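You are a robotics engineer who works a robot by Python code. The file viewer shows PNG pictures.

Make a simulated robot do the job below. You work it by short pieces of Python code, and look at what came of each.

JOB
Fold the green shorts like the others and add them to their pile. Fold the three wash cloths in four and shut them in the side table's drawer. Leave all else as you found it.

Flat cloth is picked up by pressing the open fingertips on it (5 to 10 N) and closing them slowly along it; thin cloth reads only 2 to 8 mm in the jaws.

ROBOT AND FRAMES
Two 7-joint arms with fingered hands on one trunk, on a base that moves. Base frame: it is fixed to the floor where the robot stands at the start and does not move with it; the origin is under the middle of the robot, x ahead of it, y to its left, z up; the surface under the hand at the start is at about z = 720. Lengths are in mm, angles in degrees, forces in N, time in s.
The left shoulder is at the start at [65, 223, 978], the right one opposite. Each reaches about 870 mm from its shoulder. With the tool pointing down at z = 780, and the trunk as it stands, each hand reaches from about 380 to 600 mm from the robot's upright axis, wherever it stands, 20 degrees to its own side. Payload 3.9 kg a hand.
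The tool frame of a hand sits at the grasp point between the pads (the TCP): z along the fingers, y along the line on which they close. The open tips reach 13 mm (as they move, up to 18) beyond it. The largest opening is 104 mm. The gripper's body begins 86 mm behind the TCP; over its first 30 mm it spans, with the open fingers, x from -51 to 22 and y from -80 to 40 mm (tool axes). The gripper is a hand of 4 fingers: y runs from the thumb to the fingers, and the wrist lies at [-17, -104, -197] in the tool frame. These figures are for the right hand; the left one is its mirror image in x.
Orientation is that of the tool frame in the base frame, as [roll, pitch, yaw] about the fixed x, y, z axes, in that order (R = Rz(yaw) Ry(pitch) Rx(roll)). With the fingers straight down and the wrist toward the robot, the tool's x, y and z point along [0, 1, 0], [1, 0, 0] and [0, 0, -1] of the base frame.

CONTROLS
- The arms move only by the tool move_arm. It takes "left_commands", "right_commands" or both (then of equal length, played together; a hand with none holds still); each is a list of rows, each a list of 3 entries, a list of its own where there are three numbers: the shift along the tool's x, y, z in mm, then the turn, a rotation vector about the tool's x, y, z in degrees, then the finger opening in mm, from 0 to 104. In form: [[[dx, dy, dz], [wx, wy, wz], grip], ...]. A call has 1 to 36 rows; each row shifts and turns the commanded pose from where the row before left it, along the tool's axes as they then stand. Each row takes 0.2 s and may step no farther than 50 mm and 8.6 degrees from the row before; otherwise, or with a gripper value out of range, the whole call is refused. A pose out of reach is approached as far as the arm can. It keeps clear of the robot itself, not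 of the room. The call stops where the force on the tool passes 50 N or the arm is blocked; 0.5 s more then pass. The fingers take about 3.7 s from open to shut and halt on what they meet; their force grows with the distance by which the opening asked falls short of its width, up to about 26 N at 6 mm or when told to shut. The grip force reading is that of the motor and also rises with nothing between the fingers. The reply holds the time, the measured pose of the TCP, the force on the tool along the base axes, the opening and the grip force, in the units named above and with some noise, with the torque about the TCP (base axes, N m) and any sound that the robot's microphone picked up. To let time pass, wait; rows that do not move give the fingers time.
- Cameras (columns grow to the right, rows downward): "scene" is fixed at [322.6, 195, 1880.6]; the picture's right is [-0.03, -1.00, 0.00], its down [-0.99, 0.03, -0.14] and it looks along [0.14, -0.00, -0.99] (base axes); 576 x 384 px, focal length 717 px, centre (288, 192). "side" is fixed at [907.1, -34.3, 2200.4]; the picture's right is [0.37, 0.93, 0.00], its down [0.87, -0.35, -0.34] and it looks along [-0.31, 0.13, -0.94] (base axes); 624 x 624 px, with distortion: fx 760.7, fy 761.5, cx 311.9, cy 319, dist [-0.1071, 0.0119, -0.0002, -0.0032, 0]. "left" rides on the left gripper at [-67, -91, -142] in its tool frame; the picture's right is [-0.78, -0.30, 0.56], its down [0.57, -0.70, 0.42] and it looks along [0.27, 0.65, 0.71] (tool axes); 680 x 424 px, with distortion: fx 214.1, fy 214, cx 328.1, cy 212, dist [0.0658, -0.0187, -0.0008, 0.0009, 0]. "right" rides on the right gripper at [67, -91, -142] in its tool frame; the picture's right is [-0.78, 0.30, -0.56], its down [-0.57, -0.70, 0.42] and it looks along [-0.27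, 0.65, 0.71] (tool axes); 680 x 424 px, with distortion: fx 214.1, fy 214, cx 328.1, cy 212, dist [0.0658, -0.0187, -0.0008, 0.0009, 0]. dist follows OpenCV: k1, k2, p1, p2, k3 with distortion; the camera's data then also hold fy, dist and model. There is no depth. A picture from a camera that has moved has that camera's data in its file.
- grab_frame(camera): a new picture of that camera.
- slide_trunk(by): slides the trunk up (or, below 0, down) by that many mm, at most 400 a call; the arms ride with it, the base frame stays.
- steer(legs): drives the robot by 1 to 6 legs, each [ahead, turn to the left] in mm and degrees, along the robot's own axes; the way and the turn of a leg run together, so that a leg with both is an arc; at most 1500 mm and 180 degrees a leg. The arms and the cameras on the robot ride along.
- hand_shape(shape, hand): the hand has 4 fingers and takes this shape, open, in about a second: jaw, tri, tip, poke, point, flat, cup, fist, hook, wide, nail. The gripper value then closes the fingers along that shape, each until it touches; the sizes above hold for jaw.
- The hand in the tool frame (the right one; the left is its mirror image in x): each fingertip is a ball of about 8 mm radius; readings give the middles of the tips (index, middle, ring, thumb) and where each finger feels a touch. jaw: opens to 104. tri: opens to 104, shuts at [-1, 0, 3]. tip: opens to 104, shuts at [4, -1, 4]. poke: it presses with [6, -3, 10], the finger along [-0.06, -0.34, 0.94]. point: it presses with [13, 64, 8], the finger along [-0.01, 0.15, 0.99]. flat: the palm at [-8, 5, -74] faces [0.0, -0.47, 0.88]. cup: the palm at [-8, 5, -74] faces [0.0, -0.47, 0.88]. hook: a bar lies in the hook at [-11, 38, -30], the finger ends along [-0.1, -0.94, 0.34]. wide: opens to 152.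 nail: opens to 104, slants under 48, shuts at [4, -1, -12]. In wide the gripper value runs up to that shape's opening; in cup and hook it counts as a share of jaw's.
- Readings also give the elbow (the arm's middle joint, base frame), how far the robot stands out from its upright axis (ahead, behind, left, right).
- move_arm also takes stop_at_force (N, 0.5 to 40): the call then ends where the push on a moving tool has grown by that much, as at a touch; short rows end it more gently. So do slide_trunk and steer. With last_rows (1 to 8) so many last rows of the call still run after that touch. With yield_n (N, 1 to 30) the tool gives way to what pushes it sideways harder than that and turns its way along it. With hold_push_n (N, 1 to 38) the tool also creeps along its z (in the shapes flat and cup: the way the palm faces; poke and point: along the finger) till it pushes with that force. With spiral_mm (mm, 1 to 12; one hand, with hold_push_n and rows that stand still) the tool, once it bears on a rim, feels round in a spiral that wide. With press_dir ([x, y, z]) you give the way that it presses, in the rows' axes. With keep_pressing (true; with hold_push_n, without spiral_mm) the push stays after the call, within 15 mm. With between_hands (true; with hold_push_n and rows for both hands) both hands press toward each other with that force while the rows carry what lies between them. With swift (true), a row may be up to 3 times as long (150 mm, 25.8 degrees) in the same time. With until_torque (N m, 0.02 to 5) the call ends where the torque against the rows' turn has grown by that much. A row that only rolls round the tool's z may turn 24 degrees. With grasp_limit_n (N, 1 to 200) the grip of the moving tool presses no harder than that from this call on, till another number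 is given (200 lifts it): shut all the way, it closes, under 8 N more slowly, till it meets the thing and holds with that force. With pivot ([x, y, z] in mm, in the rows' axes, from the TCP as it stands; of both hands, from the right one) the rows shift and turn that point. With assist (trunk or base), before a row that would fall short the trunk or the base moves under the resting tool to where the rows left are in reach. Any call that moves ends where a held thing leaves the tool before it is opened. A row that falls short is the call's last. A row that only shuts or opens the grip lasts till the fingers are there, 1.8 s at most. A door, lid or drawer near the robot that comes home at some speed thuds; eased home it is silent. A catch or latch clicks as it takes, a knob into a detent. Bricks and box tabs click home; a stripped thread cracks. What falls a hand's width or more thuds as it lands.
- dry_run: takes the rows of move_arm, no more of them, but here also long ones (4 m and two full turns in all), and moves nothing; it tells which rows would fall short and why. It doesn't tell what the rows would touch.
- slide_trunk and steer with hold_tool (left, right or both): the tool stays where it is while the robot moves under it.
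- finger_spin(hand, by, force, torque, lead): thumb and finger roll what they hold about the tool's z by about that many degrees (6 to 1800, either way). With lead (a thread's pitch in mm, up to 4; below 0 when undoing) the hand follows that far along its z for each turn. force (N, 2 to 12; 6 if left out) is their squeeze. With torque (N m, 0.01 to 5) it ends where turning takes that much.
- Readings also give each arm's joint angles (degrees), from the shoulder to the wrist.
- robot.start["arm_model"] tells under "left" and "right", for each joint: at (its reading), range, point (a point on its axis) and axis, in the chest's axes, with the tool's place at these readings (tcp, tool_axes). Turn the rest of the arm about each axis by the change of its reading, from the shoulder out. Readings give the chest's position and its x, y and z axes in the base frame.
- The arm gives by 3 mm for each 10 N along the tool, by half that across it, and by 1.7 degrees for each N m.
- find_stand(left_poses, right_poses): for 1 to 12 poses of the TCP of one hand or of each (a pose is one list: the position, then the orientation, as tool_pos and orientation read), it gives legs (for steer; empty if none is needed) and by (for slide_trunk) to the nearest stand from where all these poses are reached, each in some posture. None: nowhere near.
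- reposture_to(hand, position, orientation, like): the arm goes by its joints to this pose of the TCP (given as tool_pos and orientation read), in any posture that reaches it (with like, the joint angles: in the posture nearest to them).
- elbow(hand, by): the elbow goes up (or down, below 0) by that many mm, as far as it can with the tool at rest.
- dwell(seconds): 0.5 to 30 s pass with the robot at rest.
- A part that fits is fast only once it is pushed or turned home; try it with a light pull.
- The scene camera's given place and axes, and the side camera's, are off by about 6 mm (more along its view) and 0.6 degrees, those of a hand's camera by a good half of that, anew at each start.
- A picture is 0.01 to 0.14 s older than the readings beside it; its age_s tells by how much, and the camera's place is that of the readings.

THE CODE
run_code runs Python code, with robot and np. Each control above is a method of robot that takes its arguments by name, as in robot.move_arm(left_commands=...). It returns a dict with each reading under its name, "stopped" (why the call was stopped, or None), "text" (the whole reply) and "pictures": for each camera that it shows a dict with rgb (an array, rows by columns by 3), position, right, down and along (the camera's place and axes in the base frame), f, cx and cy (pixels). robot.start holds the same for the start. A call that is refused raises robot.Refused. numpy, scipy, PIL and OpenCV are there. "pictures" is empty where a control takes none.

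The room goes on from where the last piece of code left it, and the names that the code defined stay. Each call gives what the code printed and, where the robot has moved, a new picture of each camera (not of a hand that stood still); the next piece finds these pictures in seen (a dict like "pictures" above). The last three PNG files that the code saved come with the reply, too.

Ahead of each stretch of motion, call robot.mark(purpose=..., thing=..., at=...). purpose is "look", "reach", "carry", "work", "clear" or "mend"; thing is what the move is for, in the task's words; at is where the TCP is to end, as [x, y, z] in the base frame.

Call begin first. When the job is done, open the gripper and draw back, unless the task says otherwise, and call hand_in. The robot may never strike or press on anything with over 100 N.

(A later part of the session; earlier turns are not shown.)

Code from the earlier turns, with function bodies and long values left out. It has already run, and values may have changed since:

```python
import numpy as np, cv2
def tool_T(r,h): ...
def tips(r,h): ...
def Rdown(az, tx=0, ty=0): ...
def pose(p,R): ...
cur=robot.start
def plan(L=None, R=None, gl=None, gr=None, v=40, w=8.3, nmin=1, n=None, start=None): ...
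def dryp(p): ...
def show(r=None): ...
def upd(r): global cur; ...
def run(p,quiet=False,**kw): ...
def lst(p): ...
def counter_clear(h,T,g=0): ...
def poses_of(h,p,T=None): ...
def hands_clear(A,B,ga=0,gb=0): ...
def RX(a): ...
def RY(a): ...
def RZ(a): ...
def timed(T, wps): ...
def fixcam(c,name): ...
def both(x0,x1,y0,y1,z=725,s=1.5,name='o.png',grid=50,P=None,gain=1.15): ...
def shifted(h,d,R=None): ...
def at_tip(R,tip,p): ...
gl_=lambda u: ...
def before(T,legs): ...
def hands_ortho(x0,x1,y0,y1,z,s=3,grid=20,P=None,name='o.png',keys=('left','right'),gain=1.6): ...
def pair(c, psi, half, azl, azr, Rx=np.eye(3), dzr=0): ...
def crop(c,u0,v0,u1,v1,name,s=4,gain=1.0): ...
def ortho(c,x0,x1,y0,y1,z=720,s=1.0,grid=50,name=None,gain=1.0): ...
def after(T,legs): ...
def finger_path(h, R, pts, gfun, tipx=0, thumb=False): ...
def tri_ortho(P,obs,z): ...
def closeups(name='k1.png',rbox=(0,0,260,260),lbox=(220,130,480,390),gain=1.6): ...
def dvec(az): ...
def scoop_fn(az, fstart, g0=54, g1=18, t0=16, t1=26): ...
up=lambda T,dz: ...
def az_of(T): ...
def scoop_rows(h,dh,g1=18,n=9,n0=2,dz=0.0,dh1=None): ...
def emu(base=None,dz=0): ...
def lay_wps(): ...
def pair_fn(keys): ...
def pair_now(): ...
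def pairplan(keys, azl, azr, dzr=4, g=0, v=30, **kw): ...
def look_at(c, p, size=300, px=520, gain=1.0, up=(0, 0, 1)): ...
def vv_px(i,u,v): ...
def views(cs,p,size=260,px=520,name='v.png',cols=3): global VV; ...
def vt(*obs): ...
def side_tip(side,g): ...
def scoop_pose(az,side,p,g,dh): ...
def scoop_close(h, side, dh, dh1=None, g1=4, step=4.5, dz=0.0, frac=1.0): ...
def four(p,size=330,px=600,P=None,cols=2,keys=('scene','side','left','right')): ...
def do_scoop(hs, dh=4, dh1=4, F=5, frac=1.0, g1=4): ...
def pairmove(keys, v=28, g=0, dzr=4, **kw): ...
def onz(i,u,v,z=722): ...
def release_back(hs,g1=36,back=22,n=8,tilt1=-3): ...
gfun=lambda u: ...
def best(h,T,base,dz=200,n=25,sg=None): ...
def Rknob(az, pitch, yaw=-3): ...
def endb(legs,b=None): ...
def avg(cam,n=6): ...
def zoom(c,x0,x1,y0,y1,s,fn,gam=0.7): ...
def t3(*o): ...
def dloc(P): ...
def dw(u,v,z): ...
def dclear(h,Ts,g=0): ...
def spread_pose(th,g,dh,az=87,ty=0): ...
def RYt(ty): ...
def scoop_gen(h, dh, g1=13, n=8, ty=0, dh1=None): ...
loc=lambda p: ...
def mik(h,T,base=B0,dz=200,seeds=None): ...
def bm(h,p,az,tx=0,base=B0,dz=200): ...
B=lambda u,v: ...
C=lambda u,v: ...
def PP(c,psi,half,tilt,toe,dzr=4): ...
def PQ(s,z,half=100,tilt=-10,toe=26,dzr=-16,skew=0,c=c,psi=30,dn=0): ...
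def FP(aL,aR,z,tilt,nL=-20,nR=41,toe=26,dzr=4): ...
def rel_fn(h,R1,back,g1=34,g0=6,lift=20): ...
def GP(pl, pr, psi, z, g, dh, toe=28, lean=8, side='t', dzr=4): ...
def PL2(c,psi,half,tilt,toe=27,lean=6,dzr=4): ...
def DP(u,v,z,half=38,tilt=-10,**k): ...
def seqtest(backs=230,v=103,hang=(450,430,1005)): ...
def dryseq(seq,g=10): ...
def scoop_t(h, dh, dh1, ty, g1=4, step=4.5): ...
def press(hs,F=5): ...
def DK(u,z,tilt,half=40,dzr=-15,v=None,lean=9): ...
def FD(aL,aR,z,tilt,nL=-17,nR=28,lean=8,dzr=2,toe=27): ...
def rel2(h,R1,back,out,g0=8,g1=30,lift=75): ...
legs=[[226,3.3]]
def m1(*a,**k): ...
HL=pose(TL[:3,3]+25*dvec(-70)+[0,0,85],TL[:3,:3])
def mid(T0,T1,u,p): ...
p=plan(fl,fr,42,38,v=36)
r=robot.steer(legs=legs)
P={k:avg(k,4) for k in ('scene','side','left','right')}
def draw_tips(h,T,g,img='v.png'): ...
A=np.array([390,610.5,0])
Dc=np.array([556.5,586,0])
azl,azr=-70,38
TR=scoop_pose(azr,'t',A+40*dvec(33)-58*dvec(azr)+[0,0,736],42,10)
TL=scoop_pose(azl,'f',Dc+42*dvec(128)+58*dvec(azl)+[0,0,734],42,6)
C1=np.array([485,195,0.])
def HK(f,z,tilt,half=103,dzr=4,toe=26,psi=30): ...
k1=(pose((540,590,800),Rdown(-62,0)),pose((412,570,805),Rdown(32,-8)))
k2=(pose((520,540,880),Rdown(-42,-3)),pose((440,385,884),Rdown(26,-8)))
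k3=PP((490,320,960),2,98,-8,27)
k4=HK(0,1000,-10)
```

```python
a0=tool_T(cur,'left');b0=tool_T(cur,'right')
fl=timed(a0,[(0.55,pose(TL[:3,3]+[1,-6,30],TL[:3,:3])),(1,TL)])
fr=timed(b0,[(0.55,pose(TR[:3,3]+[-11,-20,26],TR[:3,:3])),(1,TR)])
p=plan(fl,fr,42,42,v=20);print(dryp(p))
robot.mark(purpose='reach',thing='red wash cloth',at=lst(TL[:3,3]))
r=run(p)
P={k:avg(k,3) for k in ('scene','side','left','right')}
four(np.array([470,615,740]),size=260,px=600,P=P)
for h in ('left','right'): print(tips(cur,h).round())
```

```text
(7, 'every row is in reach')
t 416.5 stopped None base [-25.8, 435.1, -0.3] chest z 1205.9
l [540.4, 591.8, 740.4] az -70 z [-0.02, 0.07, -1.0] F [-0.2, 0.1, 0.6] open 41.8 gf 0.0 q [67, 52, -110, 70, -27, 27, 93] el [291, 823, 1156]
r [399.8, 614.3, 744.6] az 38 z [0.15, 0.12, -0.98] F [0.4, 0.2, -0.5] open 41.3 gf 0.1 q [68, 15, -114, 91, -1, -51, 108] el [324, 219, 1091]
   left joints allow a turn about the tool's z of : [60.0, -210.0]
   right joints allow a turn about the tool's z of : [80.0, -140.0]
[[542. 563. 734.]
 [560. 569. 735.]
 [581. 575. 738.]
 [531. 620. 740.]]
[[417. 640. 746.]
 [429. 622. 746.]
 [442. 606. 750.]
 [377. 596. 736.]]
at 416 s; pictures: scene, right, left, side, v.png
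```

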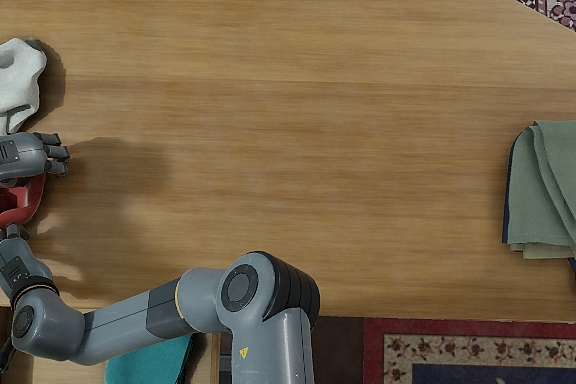

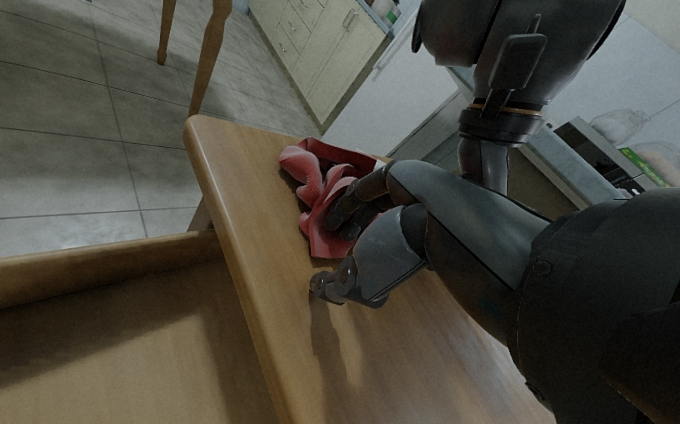

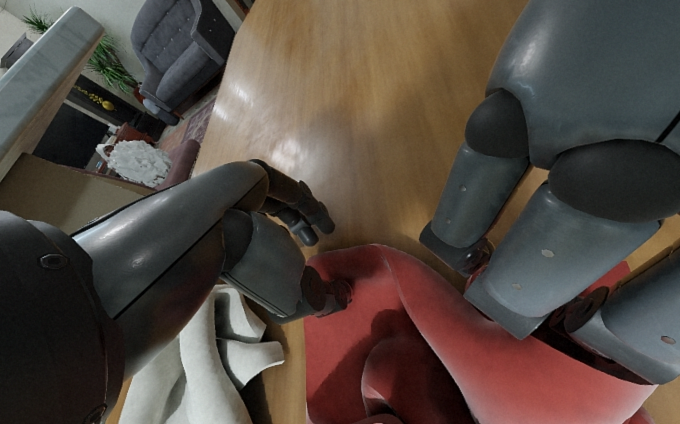

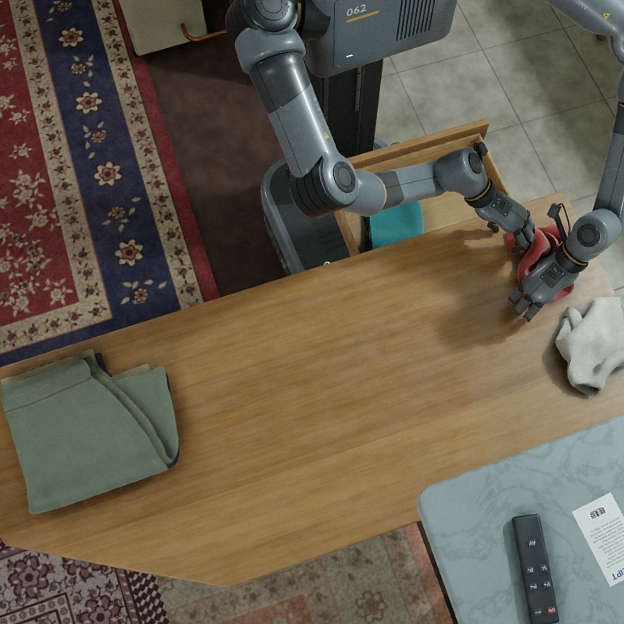

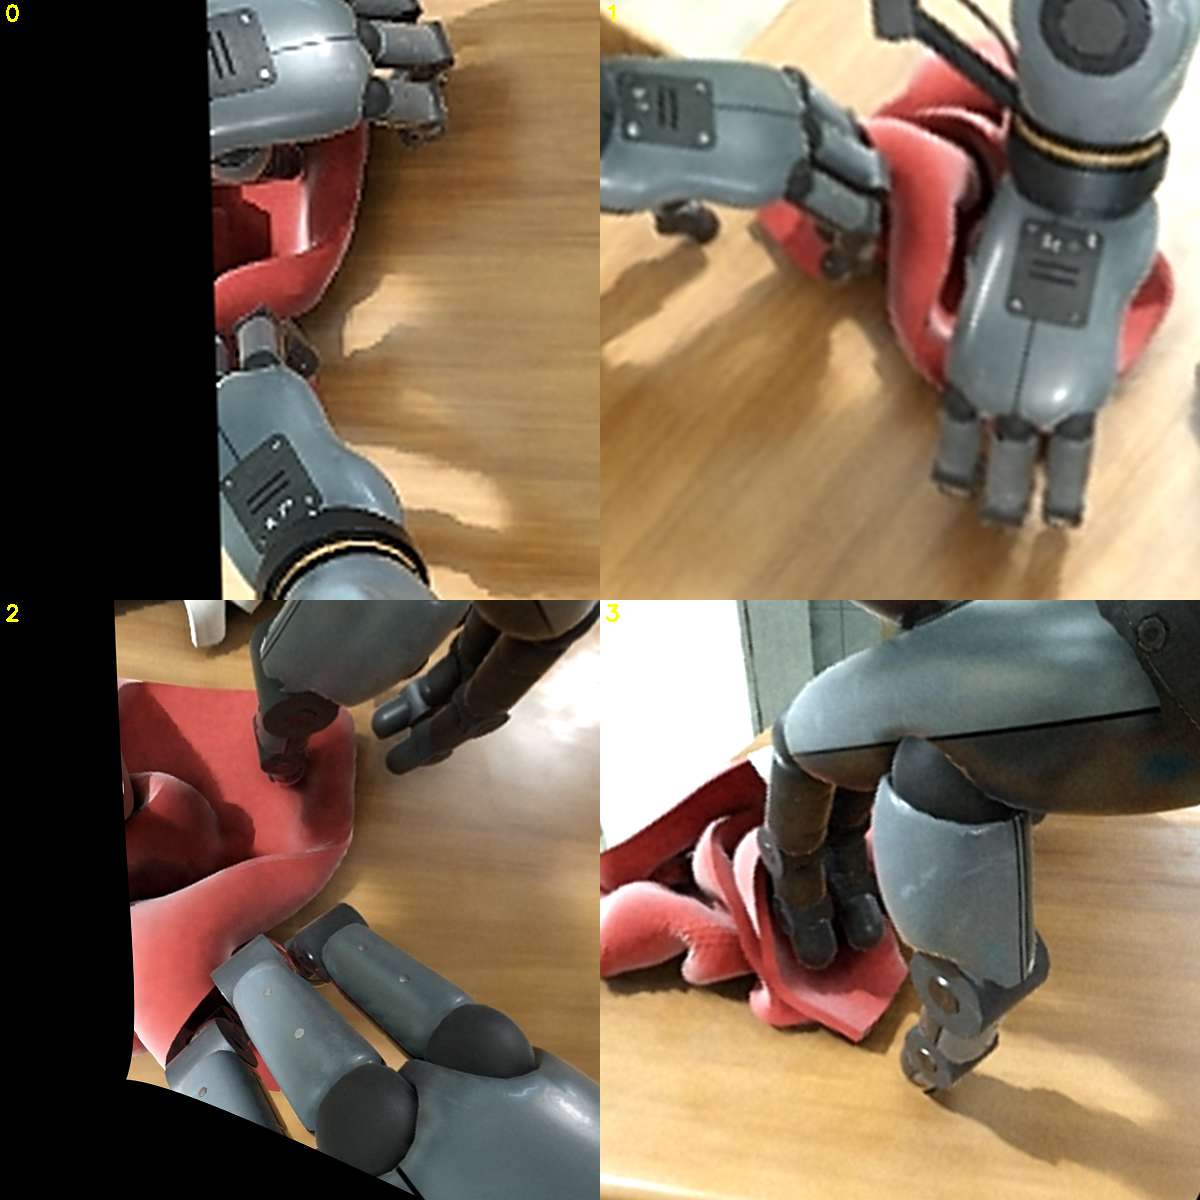

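```python
print(vt((3,860,1040),(1,755,213)),vt((3,860,1040),(2,278,1092)))
print(vt((2,350,712),(1,1040,432)))
four(np.array([400,615,735]),size=110,px=600,P=P,keys=('side','left','right'),cols=3)
```

```text
(array([391.6, 619.5, 735.2]), array([1.2, 1.2])) (array([391.2, 622. , 735.9]), array([1.5, 1.5]))
(array([556.7, 592.4, 746.3]), array([0.5, 0.5]))
at 416 s; pictures: v.png
```

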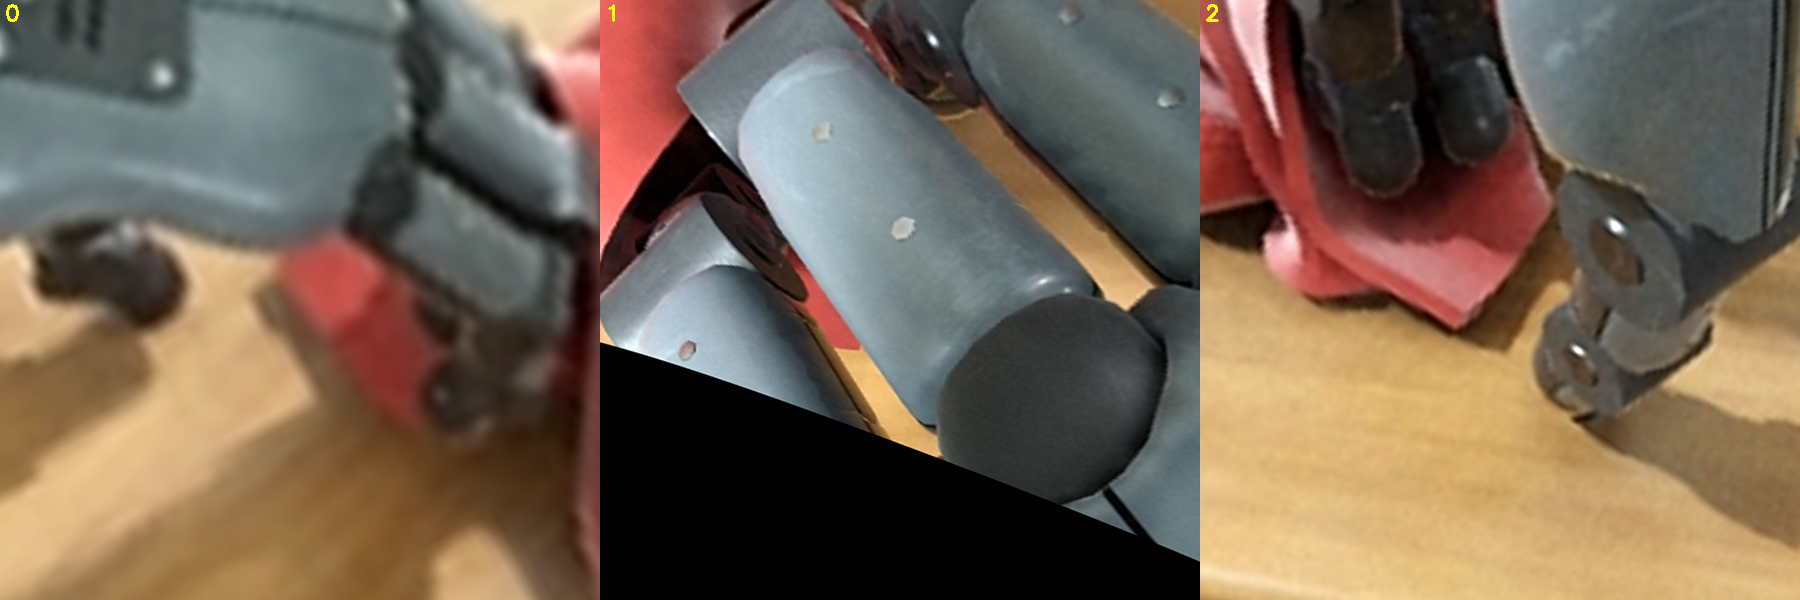

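```python
TR2=scoop_pose(27,'t',np.array([425,639,733.])-58*dvec(27),42,8)
TL2=scoop_pose(-70,'f',np.array([530,625,731.])+58*dvec(-70),42,6)
print(hands_clear(TL2,TR2,42,42))
p=plan([TL2],[TR2],42,42,v=8,w=6);print(dryp(p))
r=run(p,quiet=True)
press(['left','right'],4)
P={k:avg(k,2) for k in ('scene','side','left','right')}
four(np.array([470,615,740]),size=260,px=600,P=P)
for h in ('left','right'): print(tips(cur,h).round())
```

```text
28.43110935869646
(2, 'every row is in reach')
left pressed [-0.5, 1.0, 4.3] [728.2 728.4 734.1] [[-14.1, 28.6, 11.8], None, None, None]
right pressed [0.8, -1.8, 4.7] [742.4 741.8 733.1] [None, None, None, [3.3, -33.7, 13.1]]
[[541. 568. 728.]
 [560. 575. 728.]
 [580. 580. 732.]
 [530. 625. 734.]]
[[421. 648. 742.]
 [430. 630. 742.]
 [439. 610. 746.]
 [373. 613. 733.]]
at 418 s; pictures: scene, right, left, side, v.png
```

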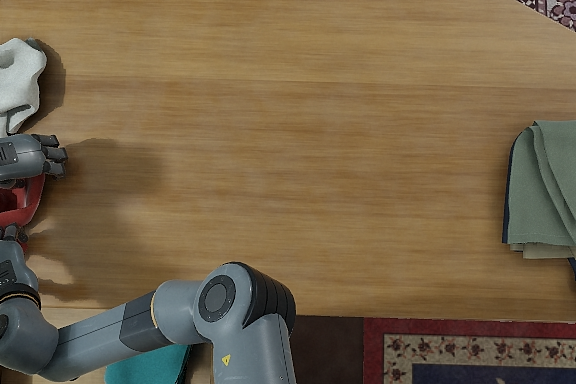

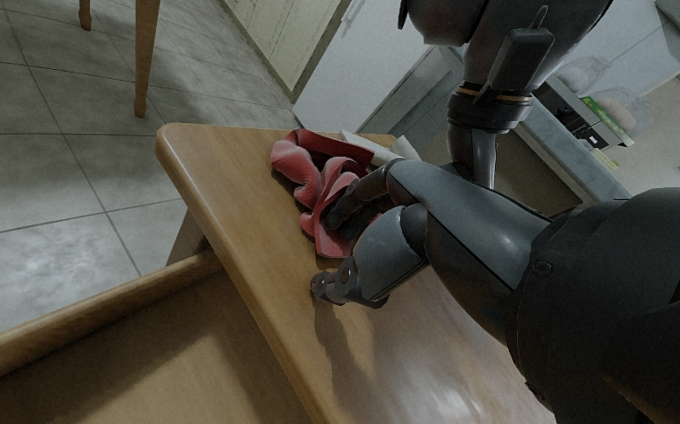

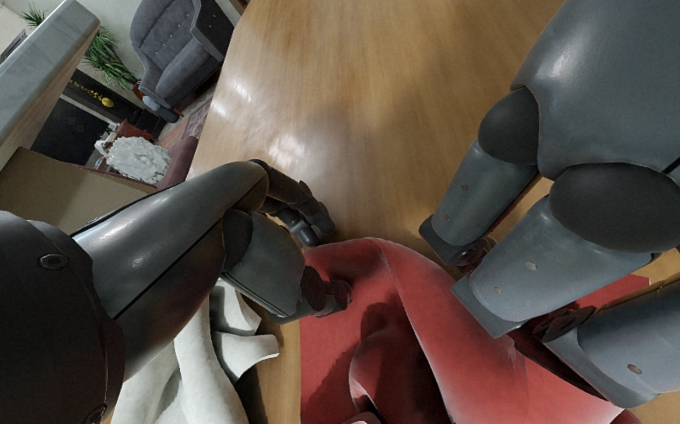

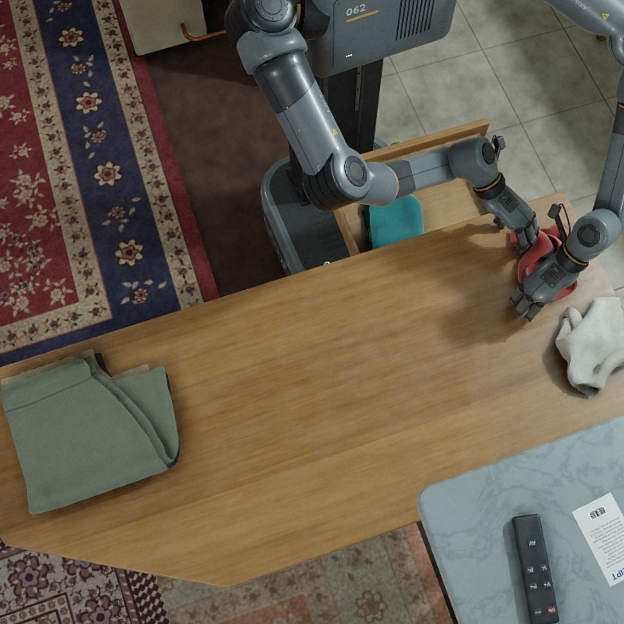

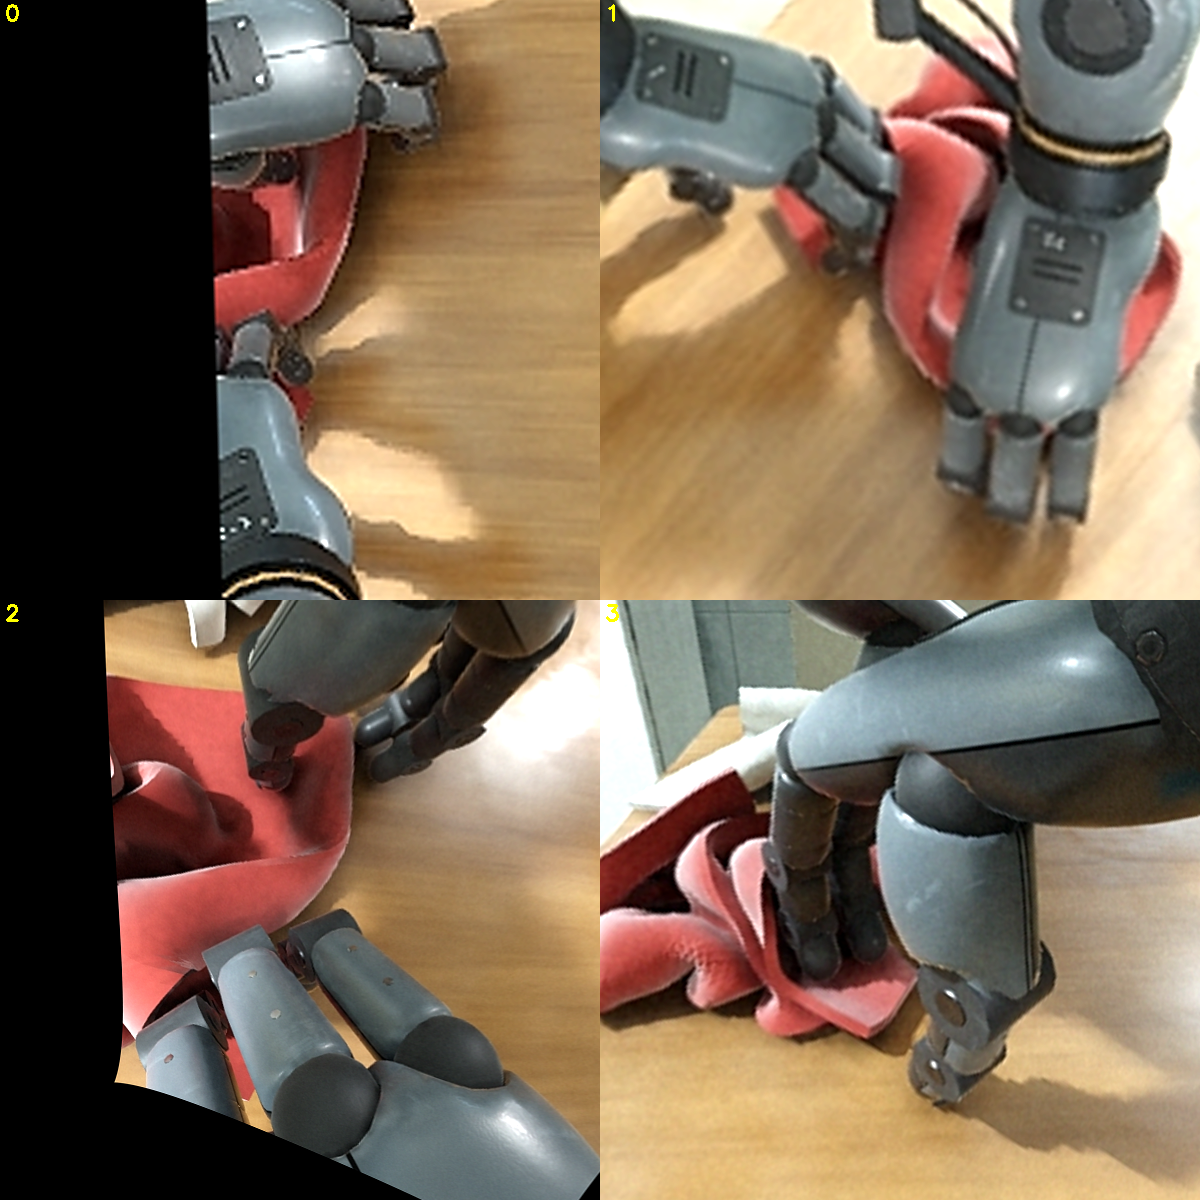

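```python
print(vt((3,868,1038),(1,773,190)),vt((3,868,1038),(2,250,1100)))
print('right edge kink',vt((3,917,975),(1,808,262)),vt((3,917,975),(0,312,398)))
four(np.array([400,625,735]),size=110,px=600,P=P,keys=('scene','left','right'),cols=3)
```

```text
(array([392.6, 632.2, 737.7]), array([1.1, 1.1])) (array([391.1, 634. , 739.9]), array([0.8, 0.8]))
right edge kink (array([424.9, 612.2, 734.6]), array([1.3, 1.3])) (array([428.1, 612.6, 732.4]), array([0.4, 0.4]))
at 418 s; pictures: v.png
```

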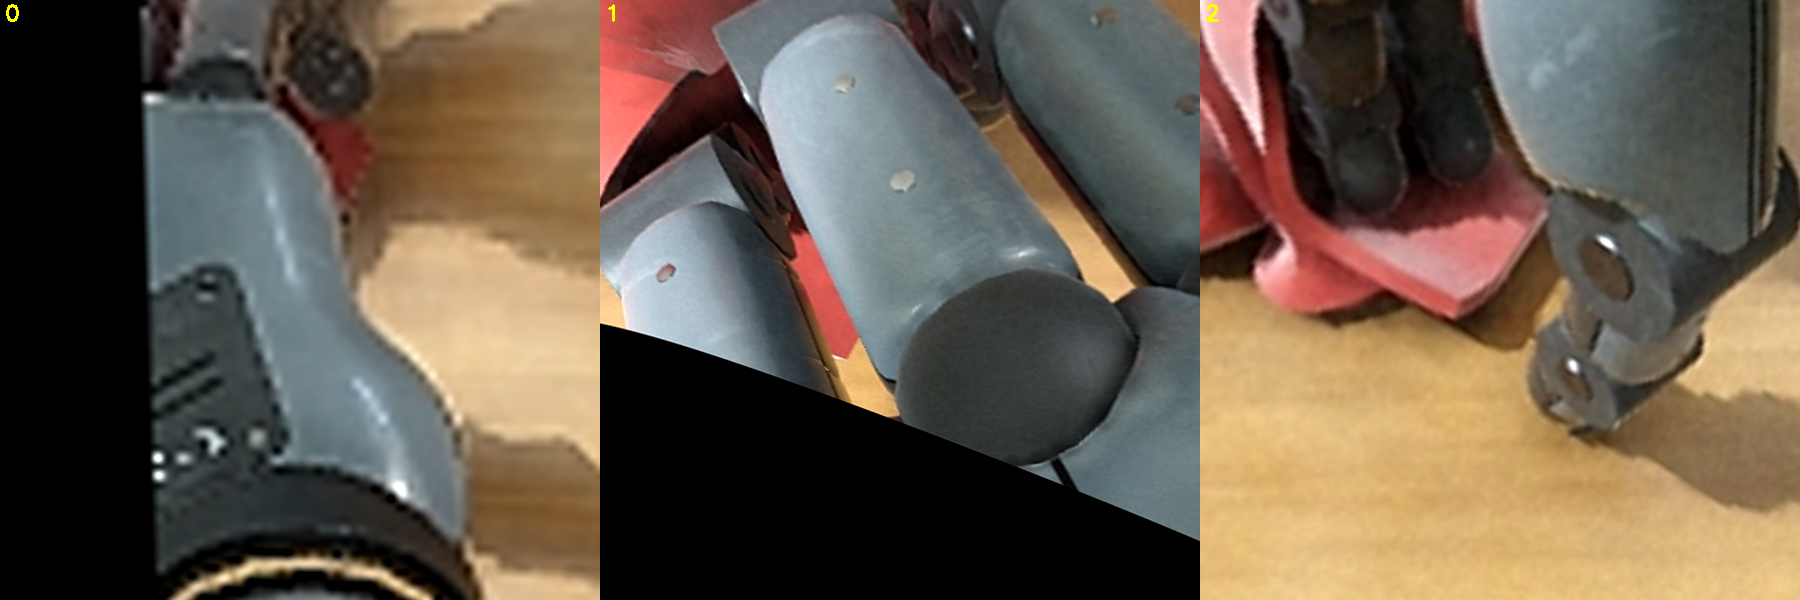

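```python
robot.mark(purpose='reach',thing='red wash cloth',at=lst(tool_T(cur,'left')[:3,3]))
pl=scoop_close('left','f',6,5);pr=scoop_close('right','t',9,9.5)
r=run({'left_commands':pl,'right_commands':pr},hold_push_n=4)
P={k:avg(k,2) for k in ('scene','side','left','right')}
four(np.array([470,620,740]),size=240,px=600,P=P)
for h in ('left','right'): print(tips(cur,h).round(),r.get(h+'_touch'))
```

```text
t 421.2 stopped None base [-25.8, 435.0, -0.3] chest z 1206.1
l [533.0, 614.4, 735.2] az -70 z [-0.06, 0.16, -0.99] F [0.0, -1.1, 5.0] open 9.9 gf 25.7 q [71, 52, -116, 70, -29, 27, 99] el [298, 818, 1170]
r [416.8, 635.0, 735.6] az 27 z [0.46, 0.23, -0.86] F [0.1, -0.6, 3.0] open 3.4 gf 26.4 q [58, 5, -118, 76, -23, -66, 126] el [290, 252, 1040]
   left_mean force : [0.23, -1.11, 4.76]
   left_touch : [[-10.4, 14.9, 13.6], None, None, None]
   right_mean force : [0.37, -0.57, 1.94]
   left joints allow a turn about the tool's z of : [60.0, -200.0]
   right joints allow a turn about the tool's z of : [50.0, -70.0]
[[531. 598. 729.]
 [548. 607. 729.]
 [564. 619. 733.]
 [530. 619. 735.]] [[-10.4, 14.9, 13.6], None, None, None]
[[423. 646. 738.]
 [427. 628. 737.]
 [435. 611. 737.]
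 [418. 636. 739.]] None
at 421 s; pictures: scene, right, left, side, v.png
```

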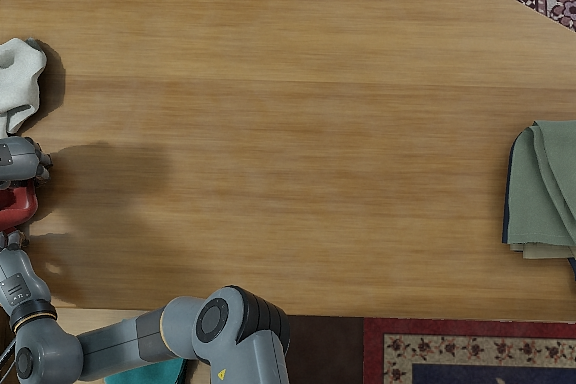

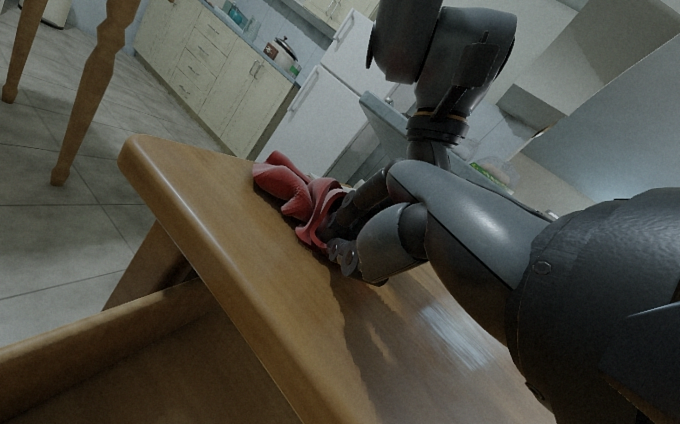

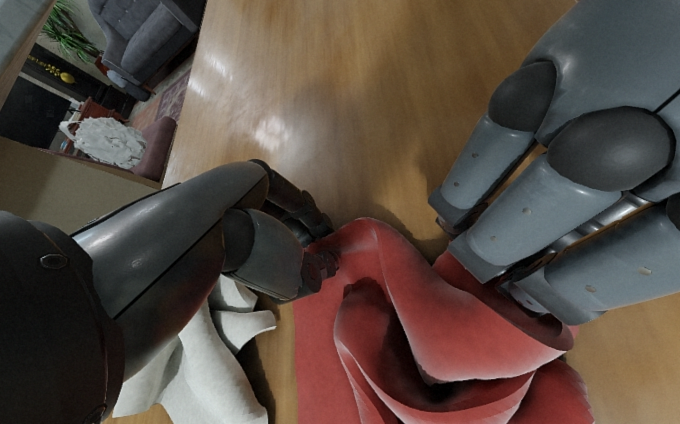

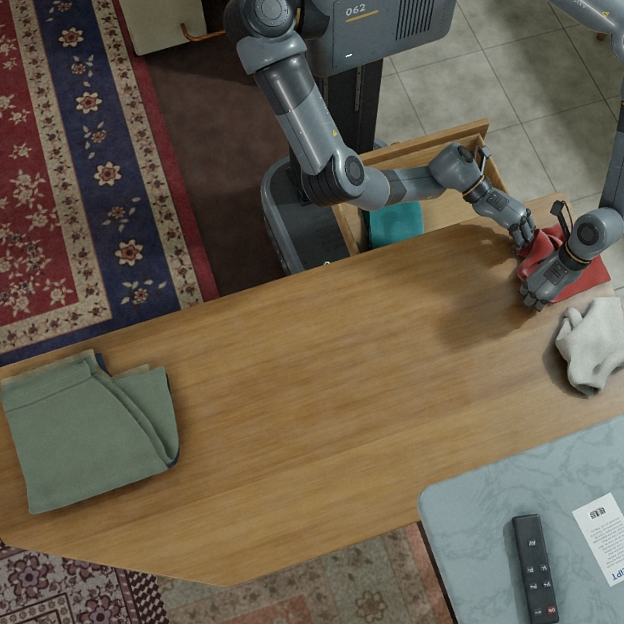

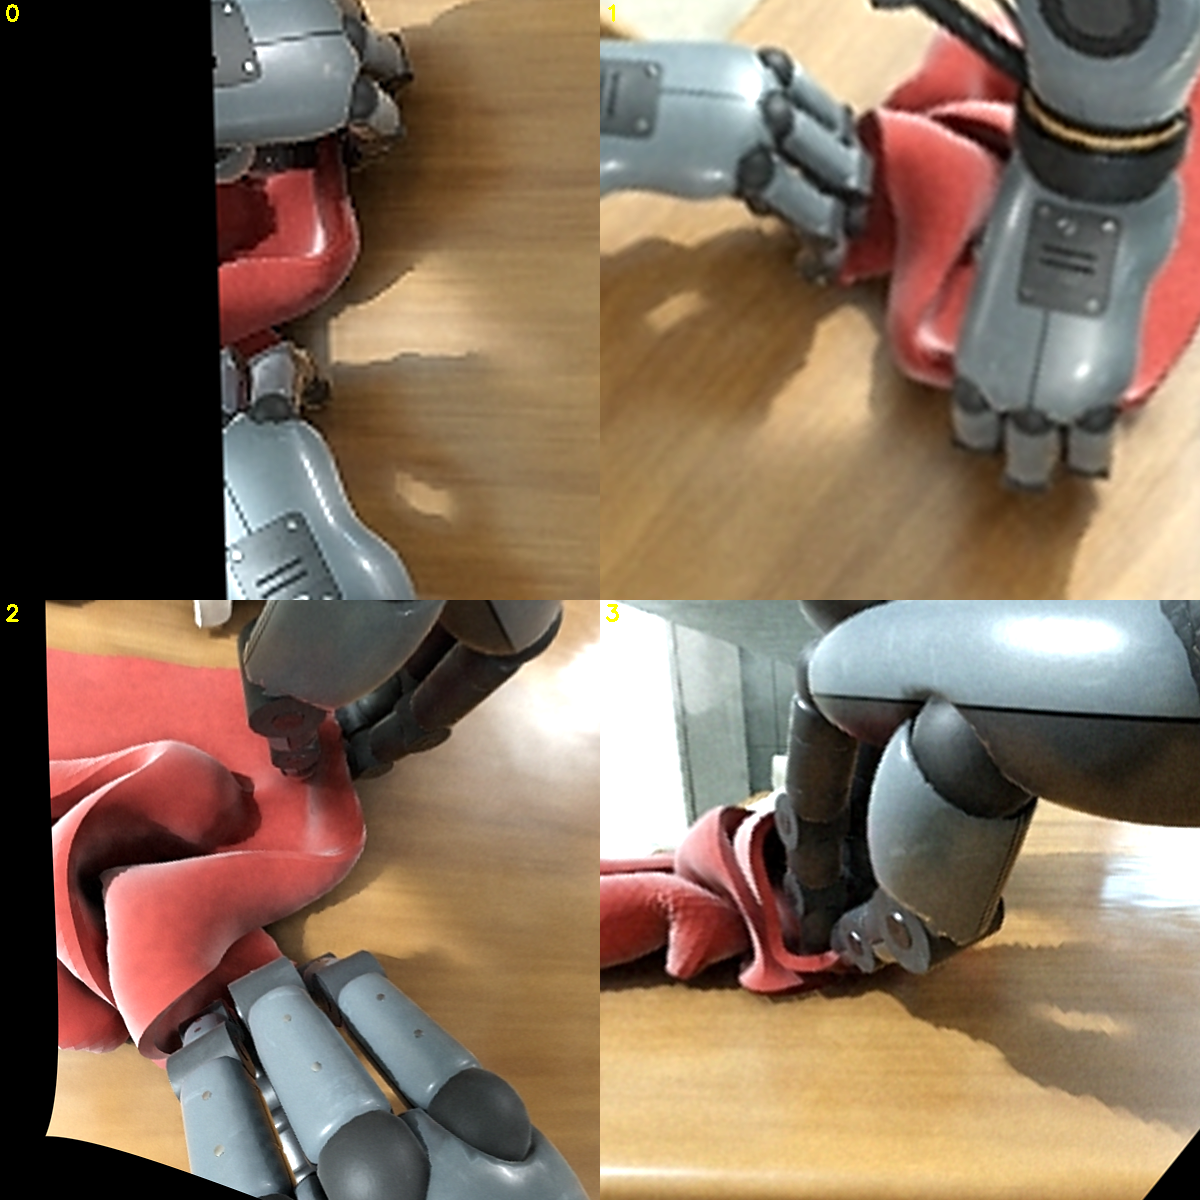

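```python
a0=tool_T(cur,'left');b0=tool_T(cur,'right')
k0=(up(a0,14),up(b0,14))
k1=(pose((536,600,805),Rdown(-64,4)),pose((412,565,810),Rdown(25,-18)))
k2=(pose((520,530,890),Rdown(-42,-3)),pose((440,378,894),Rdown(24,-10)))
fl=timed(a0,[(0.12,k0[0]),(0.42,k1[0]),(1,k2[0])]);fr=timed(b0,[(0.12,k0[1]),(0.42,k1[1]),(1,k2[1])])
p=plan(fl,fr,0,0,v=30);print(dryp(p))
Ls=poses_of('left',p);Rs=poses_of('right',p)
print([round(hands_clear(x,y)) for x,y in zip(Ls,Rs)],[round(np.linalg.norm(x[:3,3]-y[:3,3])) for x,y in zip(Ls,Rs)])
if 'every' in dryp(p)[1]:
    robot.mark(purpose='carry',thing='red wash cloth',at=lst(k2[0][:3,3]))
    r=run(p)
    P={k:avg(k,2) for k in ('scene','side','left','right')}
    four(np.array([480,470,830]),size=400,px=600,P=P)
```

```text
(15, 'every row is in reach')
[55, 55, 51, 51, 53, 59, 65, 72, 79, 87, 94, 97, 101, 106, 109] [118, 118, 118, 119, 122, 127, 131, 135, 140, 144, 149, 155, 162, 168, 172]
t 422.7 stopped stopped in row 5 (right hand): the held thing left the tool; the commanded pose is now the measured one base [-25.8, 435.0, -0.3] chest z 1205.5
l [534.5, 611.2, 772.3] az -67 z [-0.05, 0.11, -0.99] F [-0.2, 0.3, 0.2] open 8.3 gf 26.0 q [74, 57, -116, 77, -30, 26, 102] el [289, 835, 1194]
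r [416.1, 612.2, 775.2] az 26 z [0.38, 0.19, -0.91] F [0.7, 0.5, -1.1] open 1.1 gf 14.9 q [64, 13, -113, 91, -14, -68, 119] el [313, 219, 1070]
   left joints allow a turn about the tool's z of : [80.0, -30.0]
   right joints allow a turn about the tool's z of : [70.0, -170.0]
   stopped in row 5 (right hand) : the held thing left the tool; the commanded pose is now the measured one
at 423 s; pictures: scene, right, left, side, v.png
```

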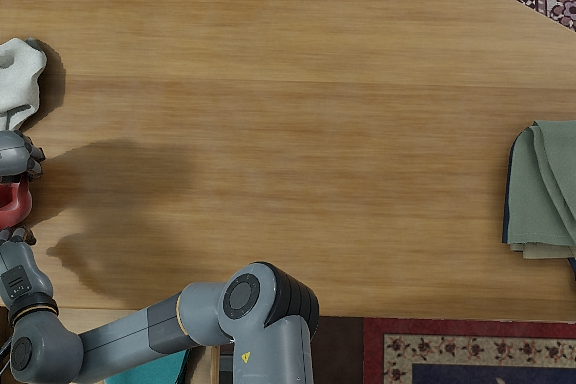

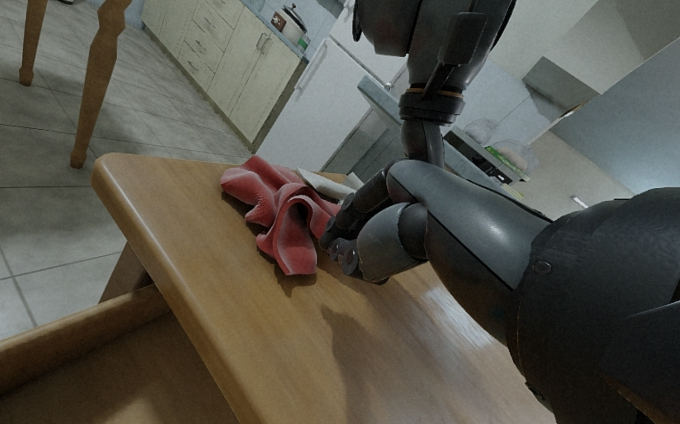

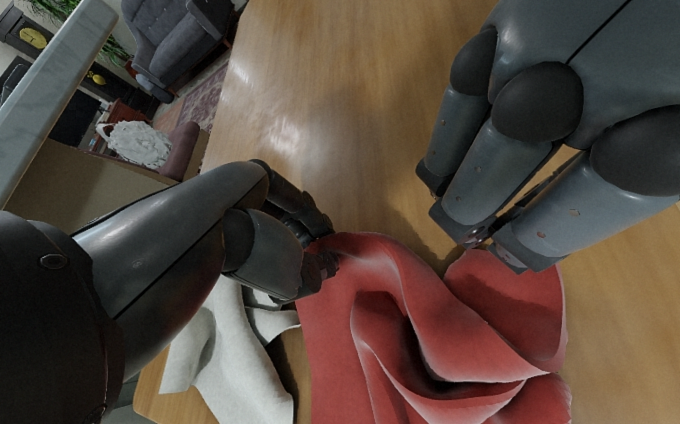

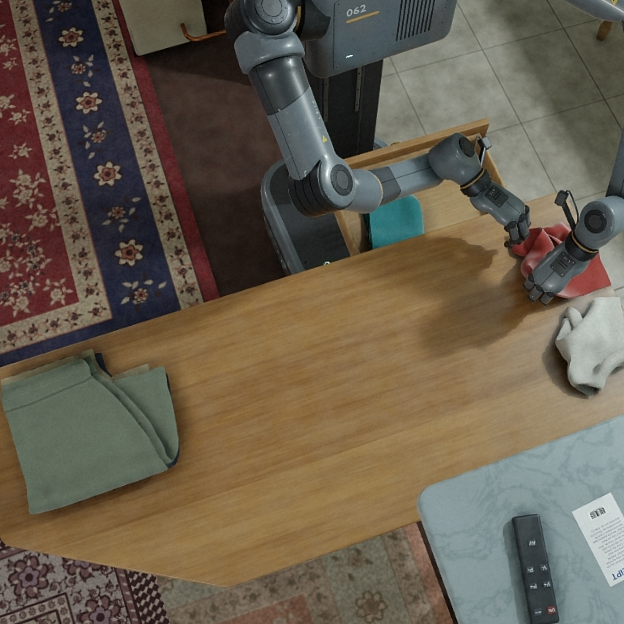

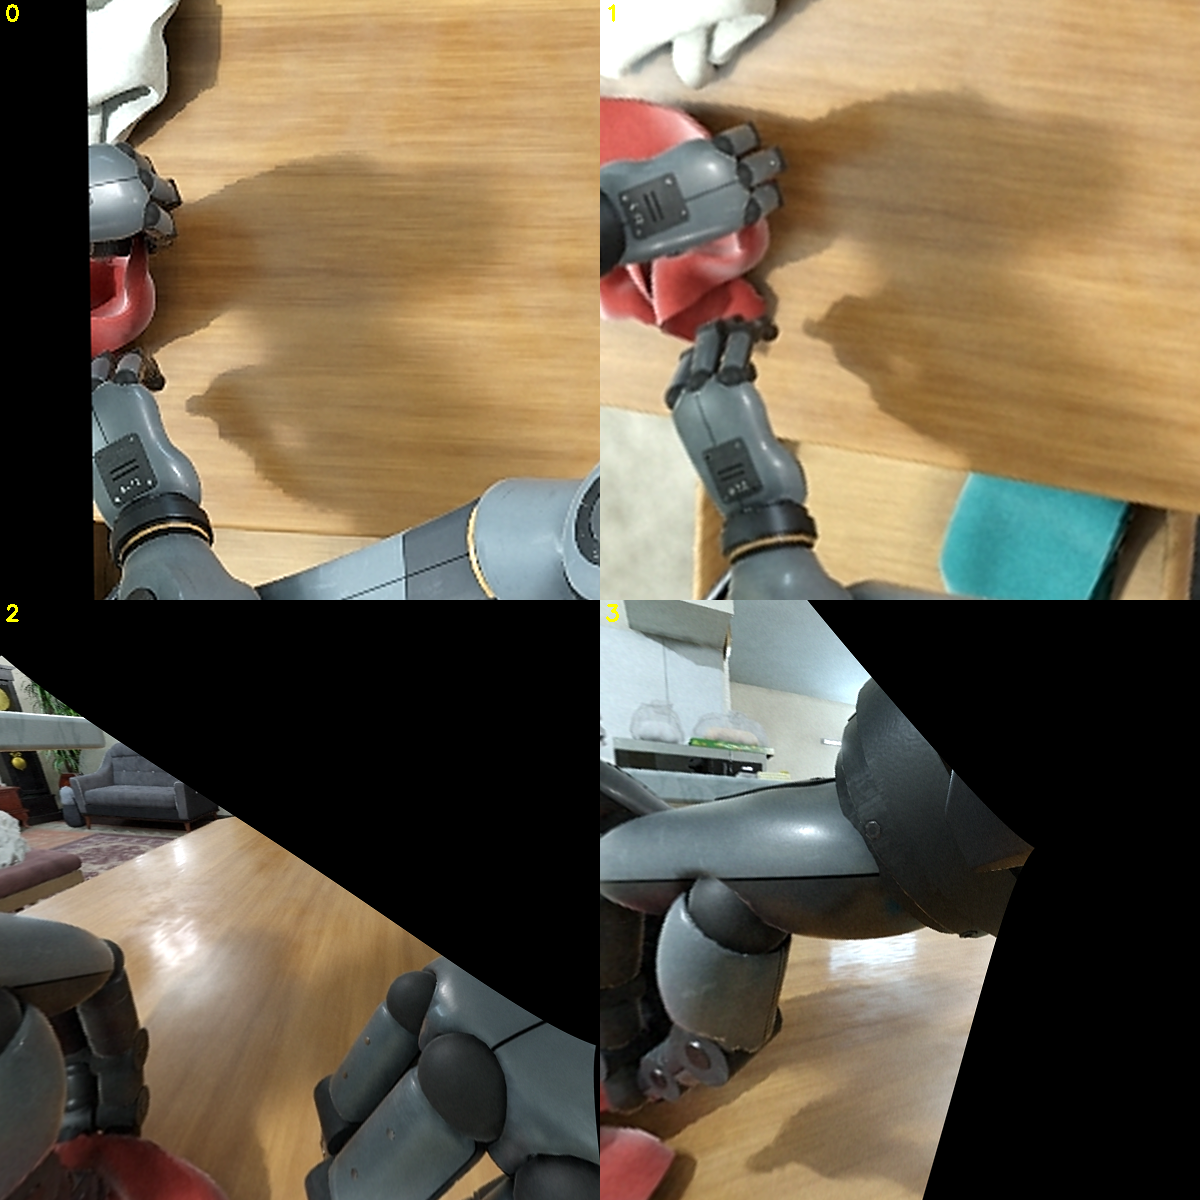

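```python
P={k:avg(k,4) for k in ('scene','side','left','right')}
four(np.array([425,630,745]),size=170,px=600,P=P)
import shutil;shutil.copy('v.png','a.png')
zoom(P['left'],230,420,180,340,5,'b.png')
for h in ('left','right'): print(tips(cur,h).round(),cur[h+'_fingertips'])
```

```text
[[532. 596. 767.]
 [548. 605. 767.]
 [566. 617. 770.]
 [531. 615. 772.]] [[-8.1, 13.8, 3.3], [10.0, 12.0, 3.8], [30.8, 7.3, 1.1], [-1.3, -4.9, 0.6]]
[[420. 620. 776.]
 [427. 606. 776.]
 [433. 587. 776.]
 [418. 612. 779.]] [[5.6, 6.4, 2.5], [-10.5, 6.8, 2.8], [-30.2, 4.0, 0.8], [-0.6, 3.1, -2.3]]
at 423 s; pictures: v.png, a.png, b.png
```

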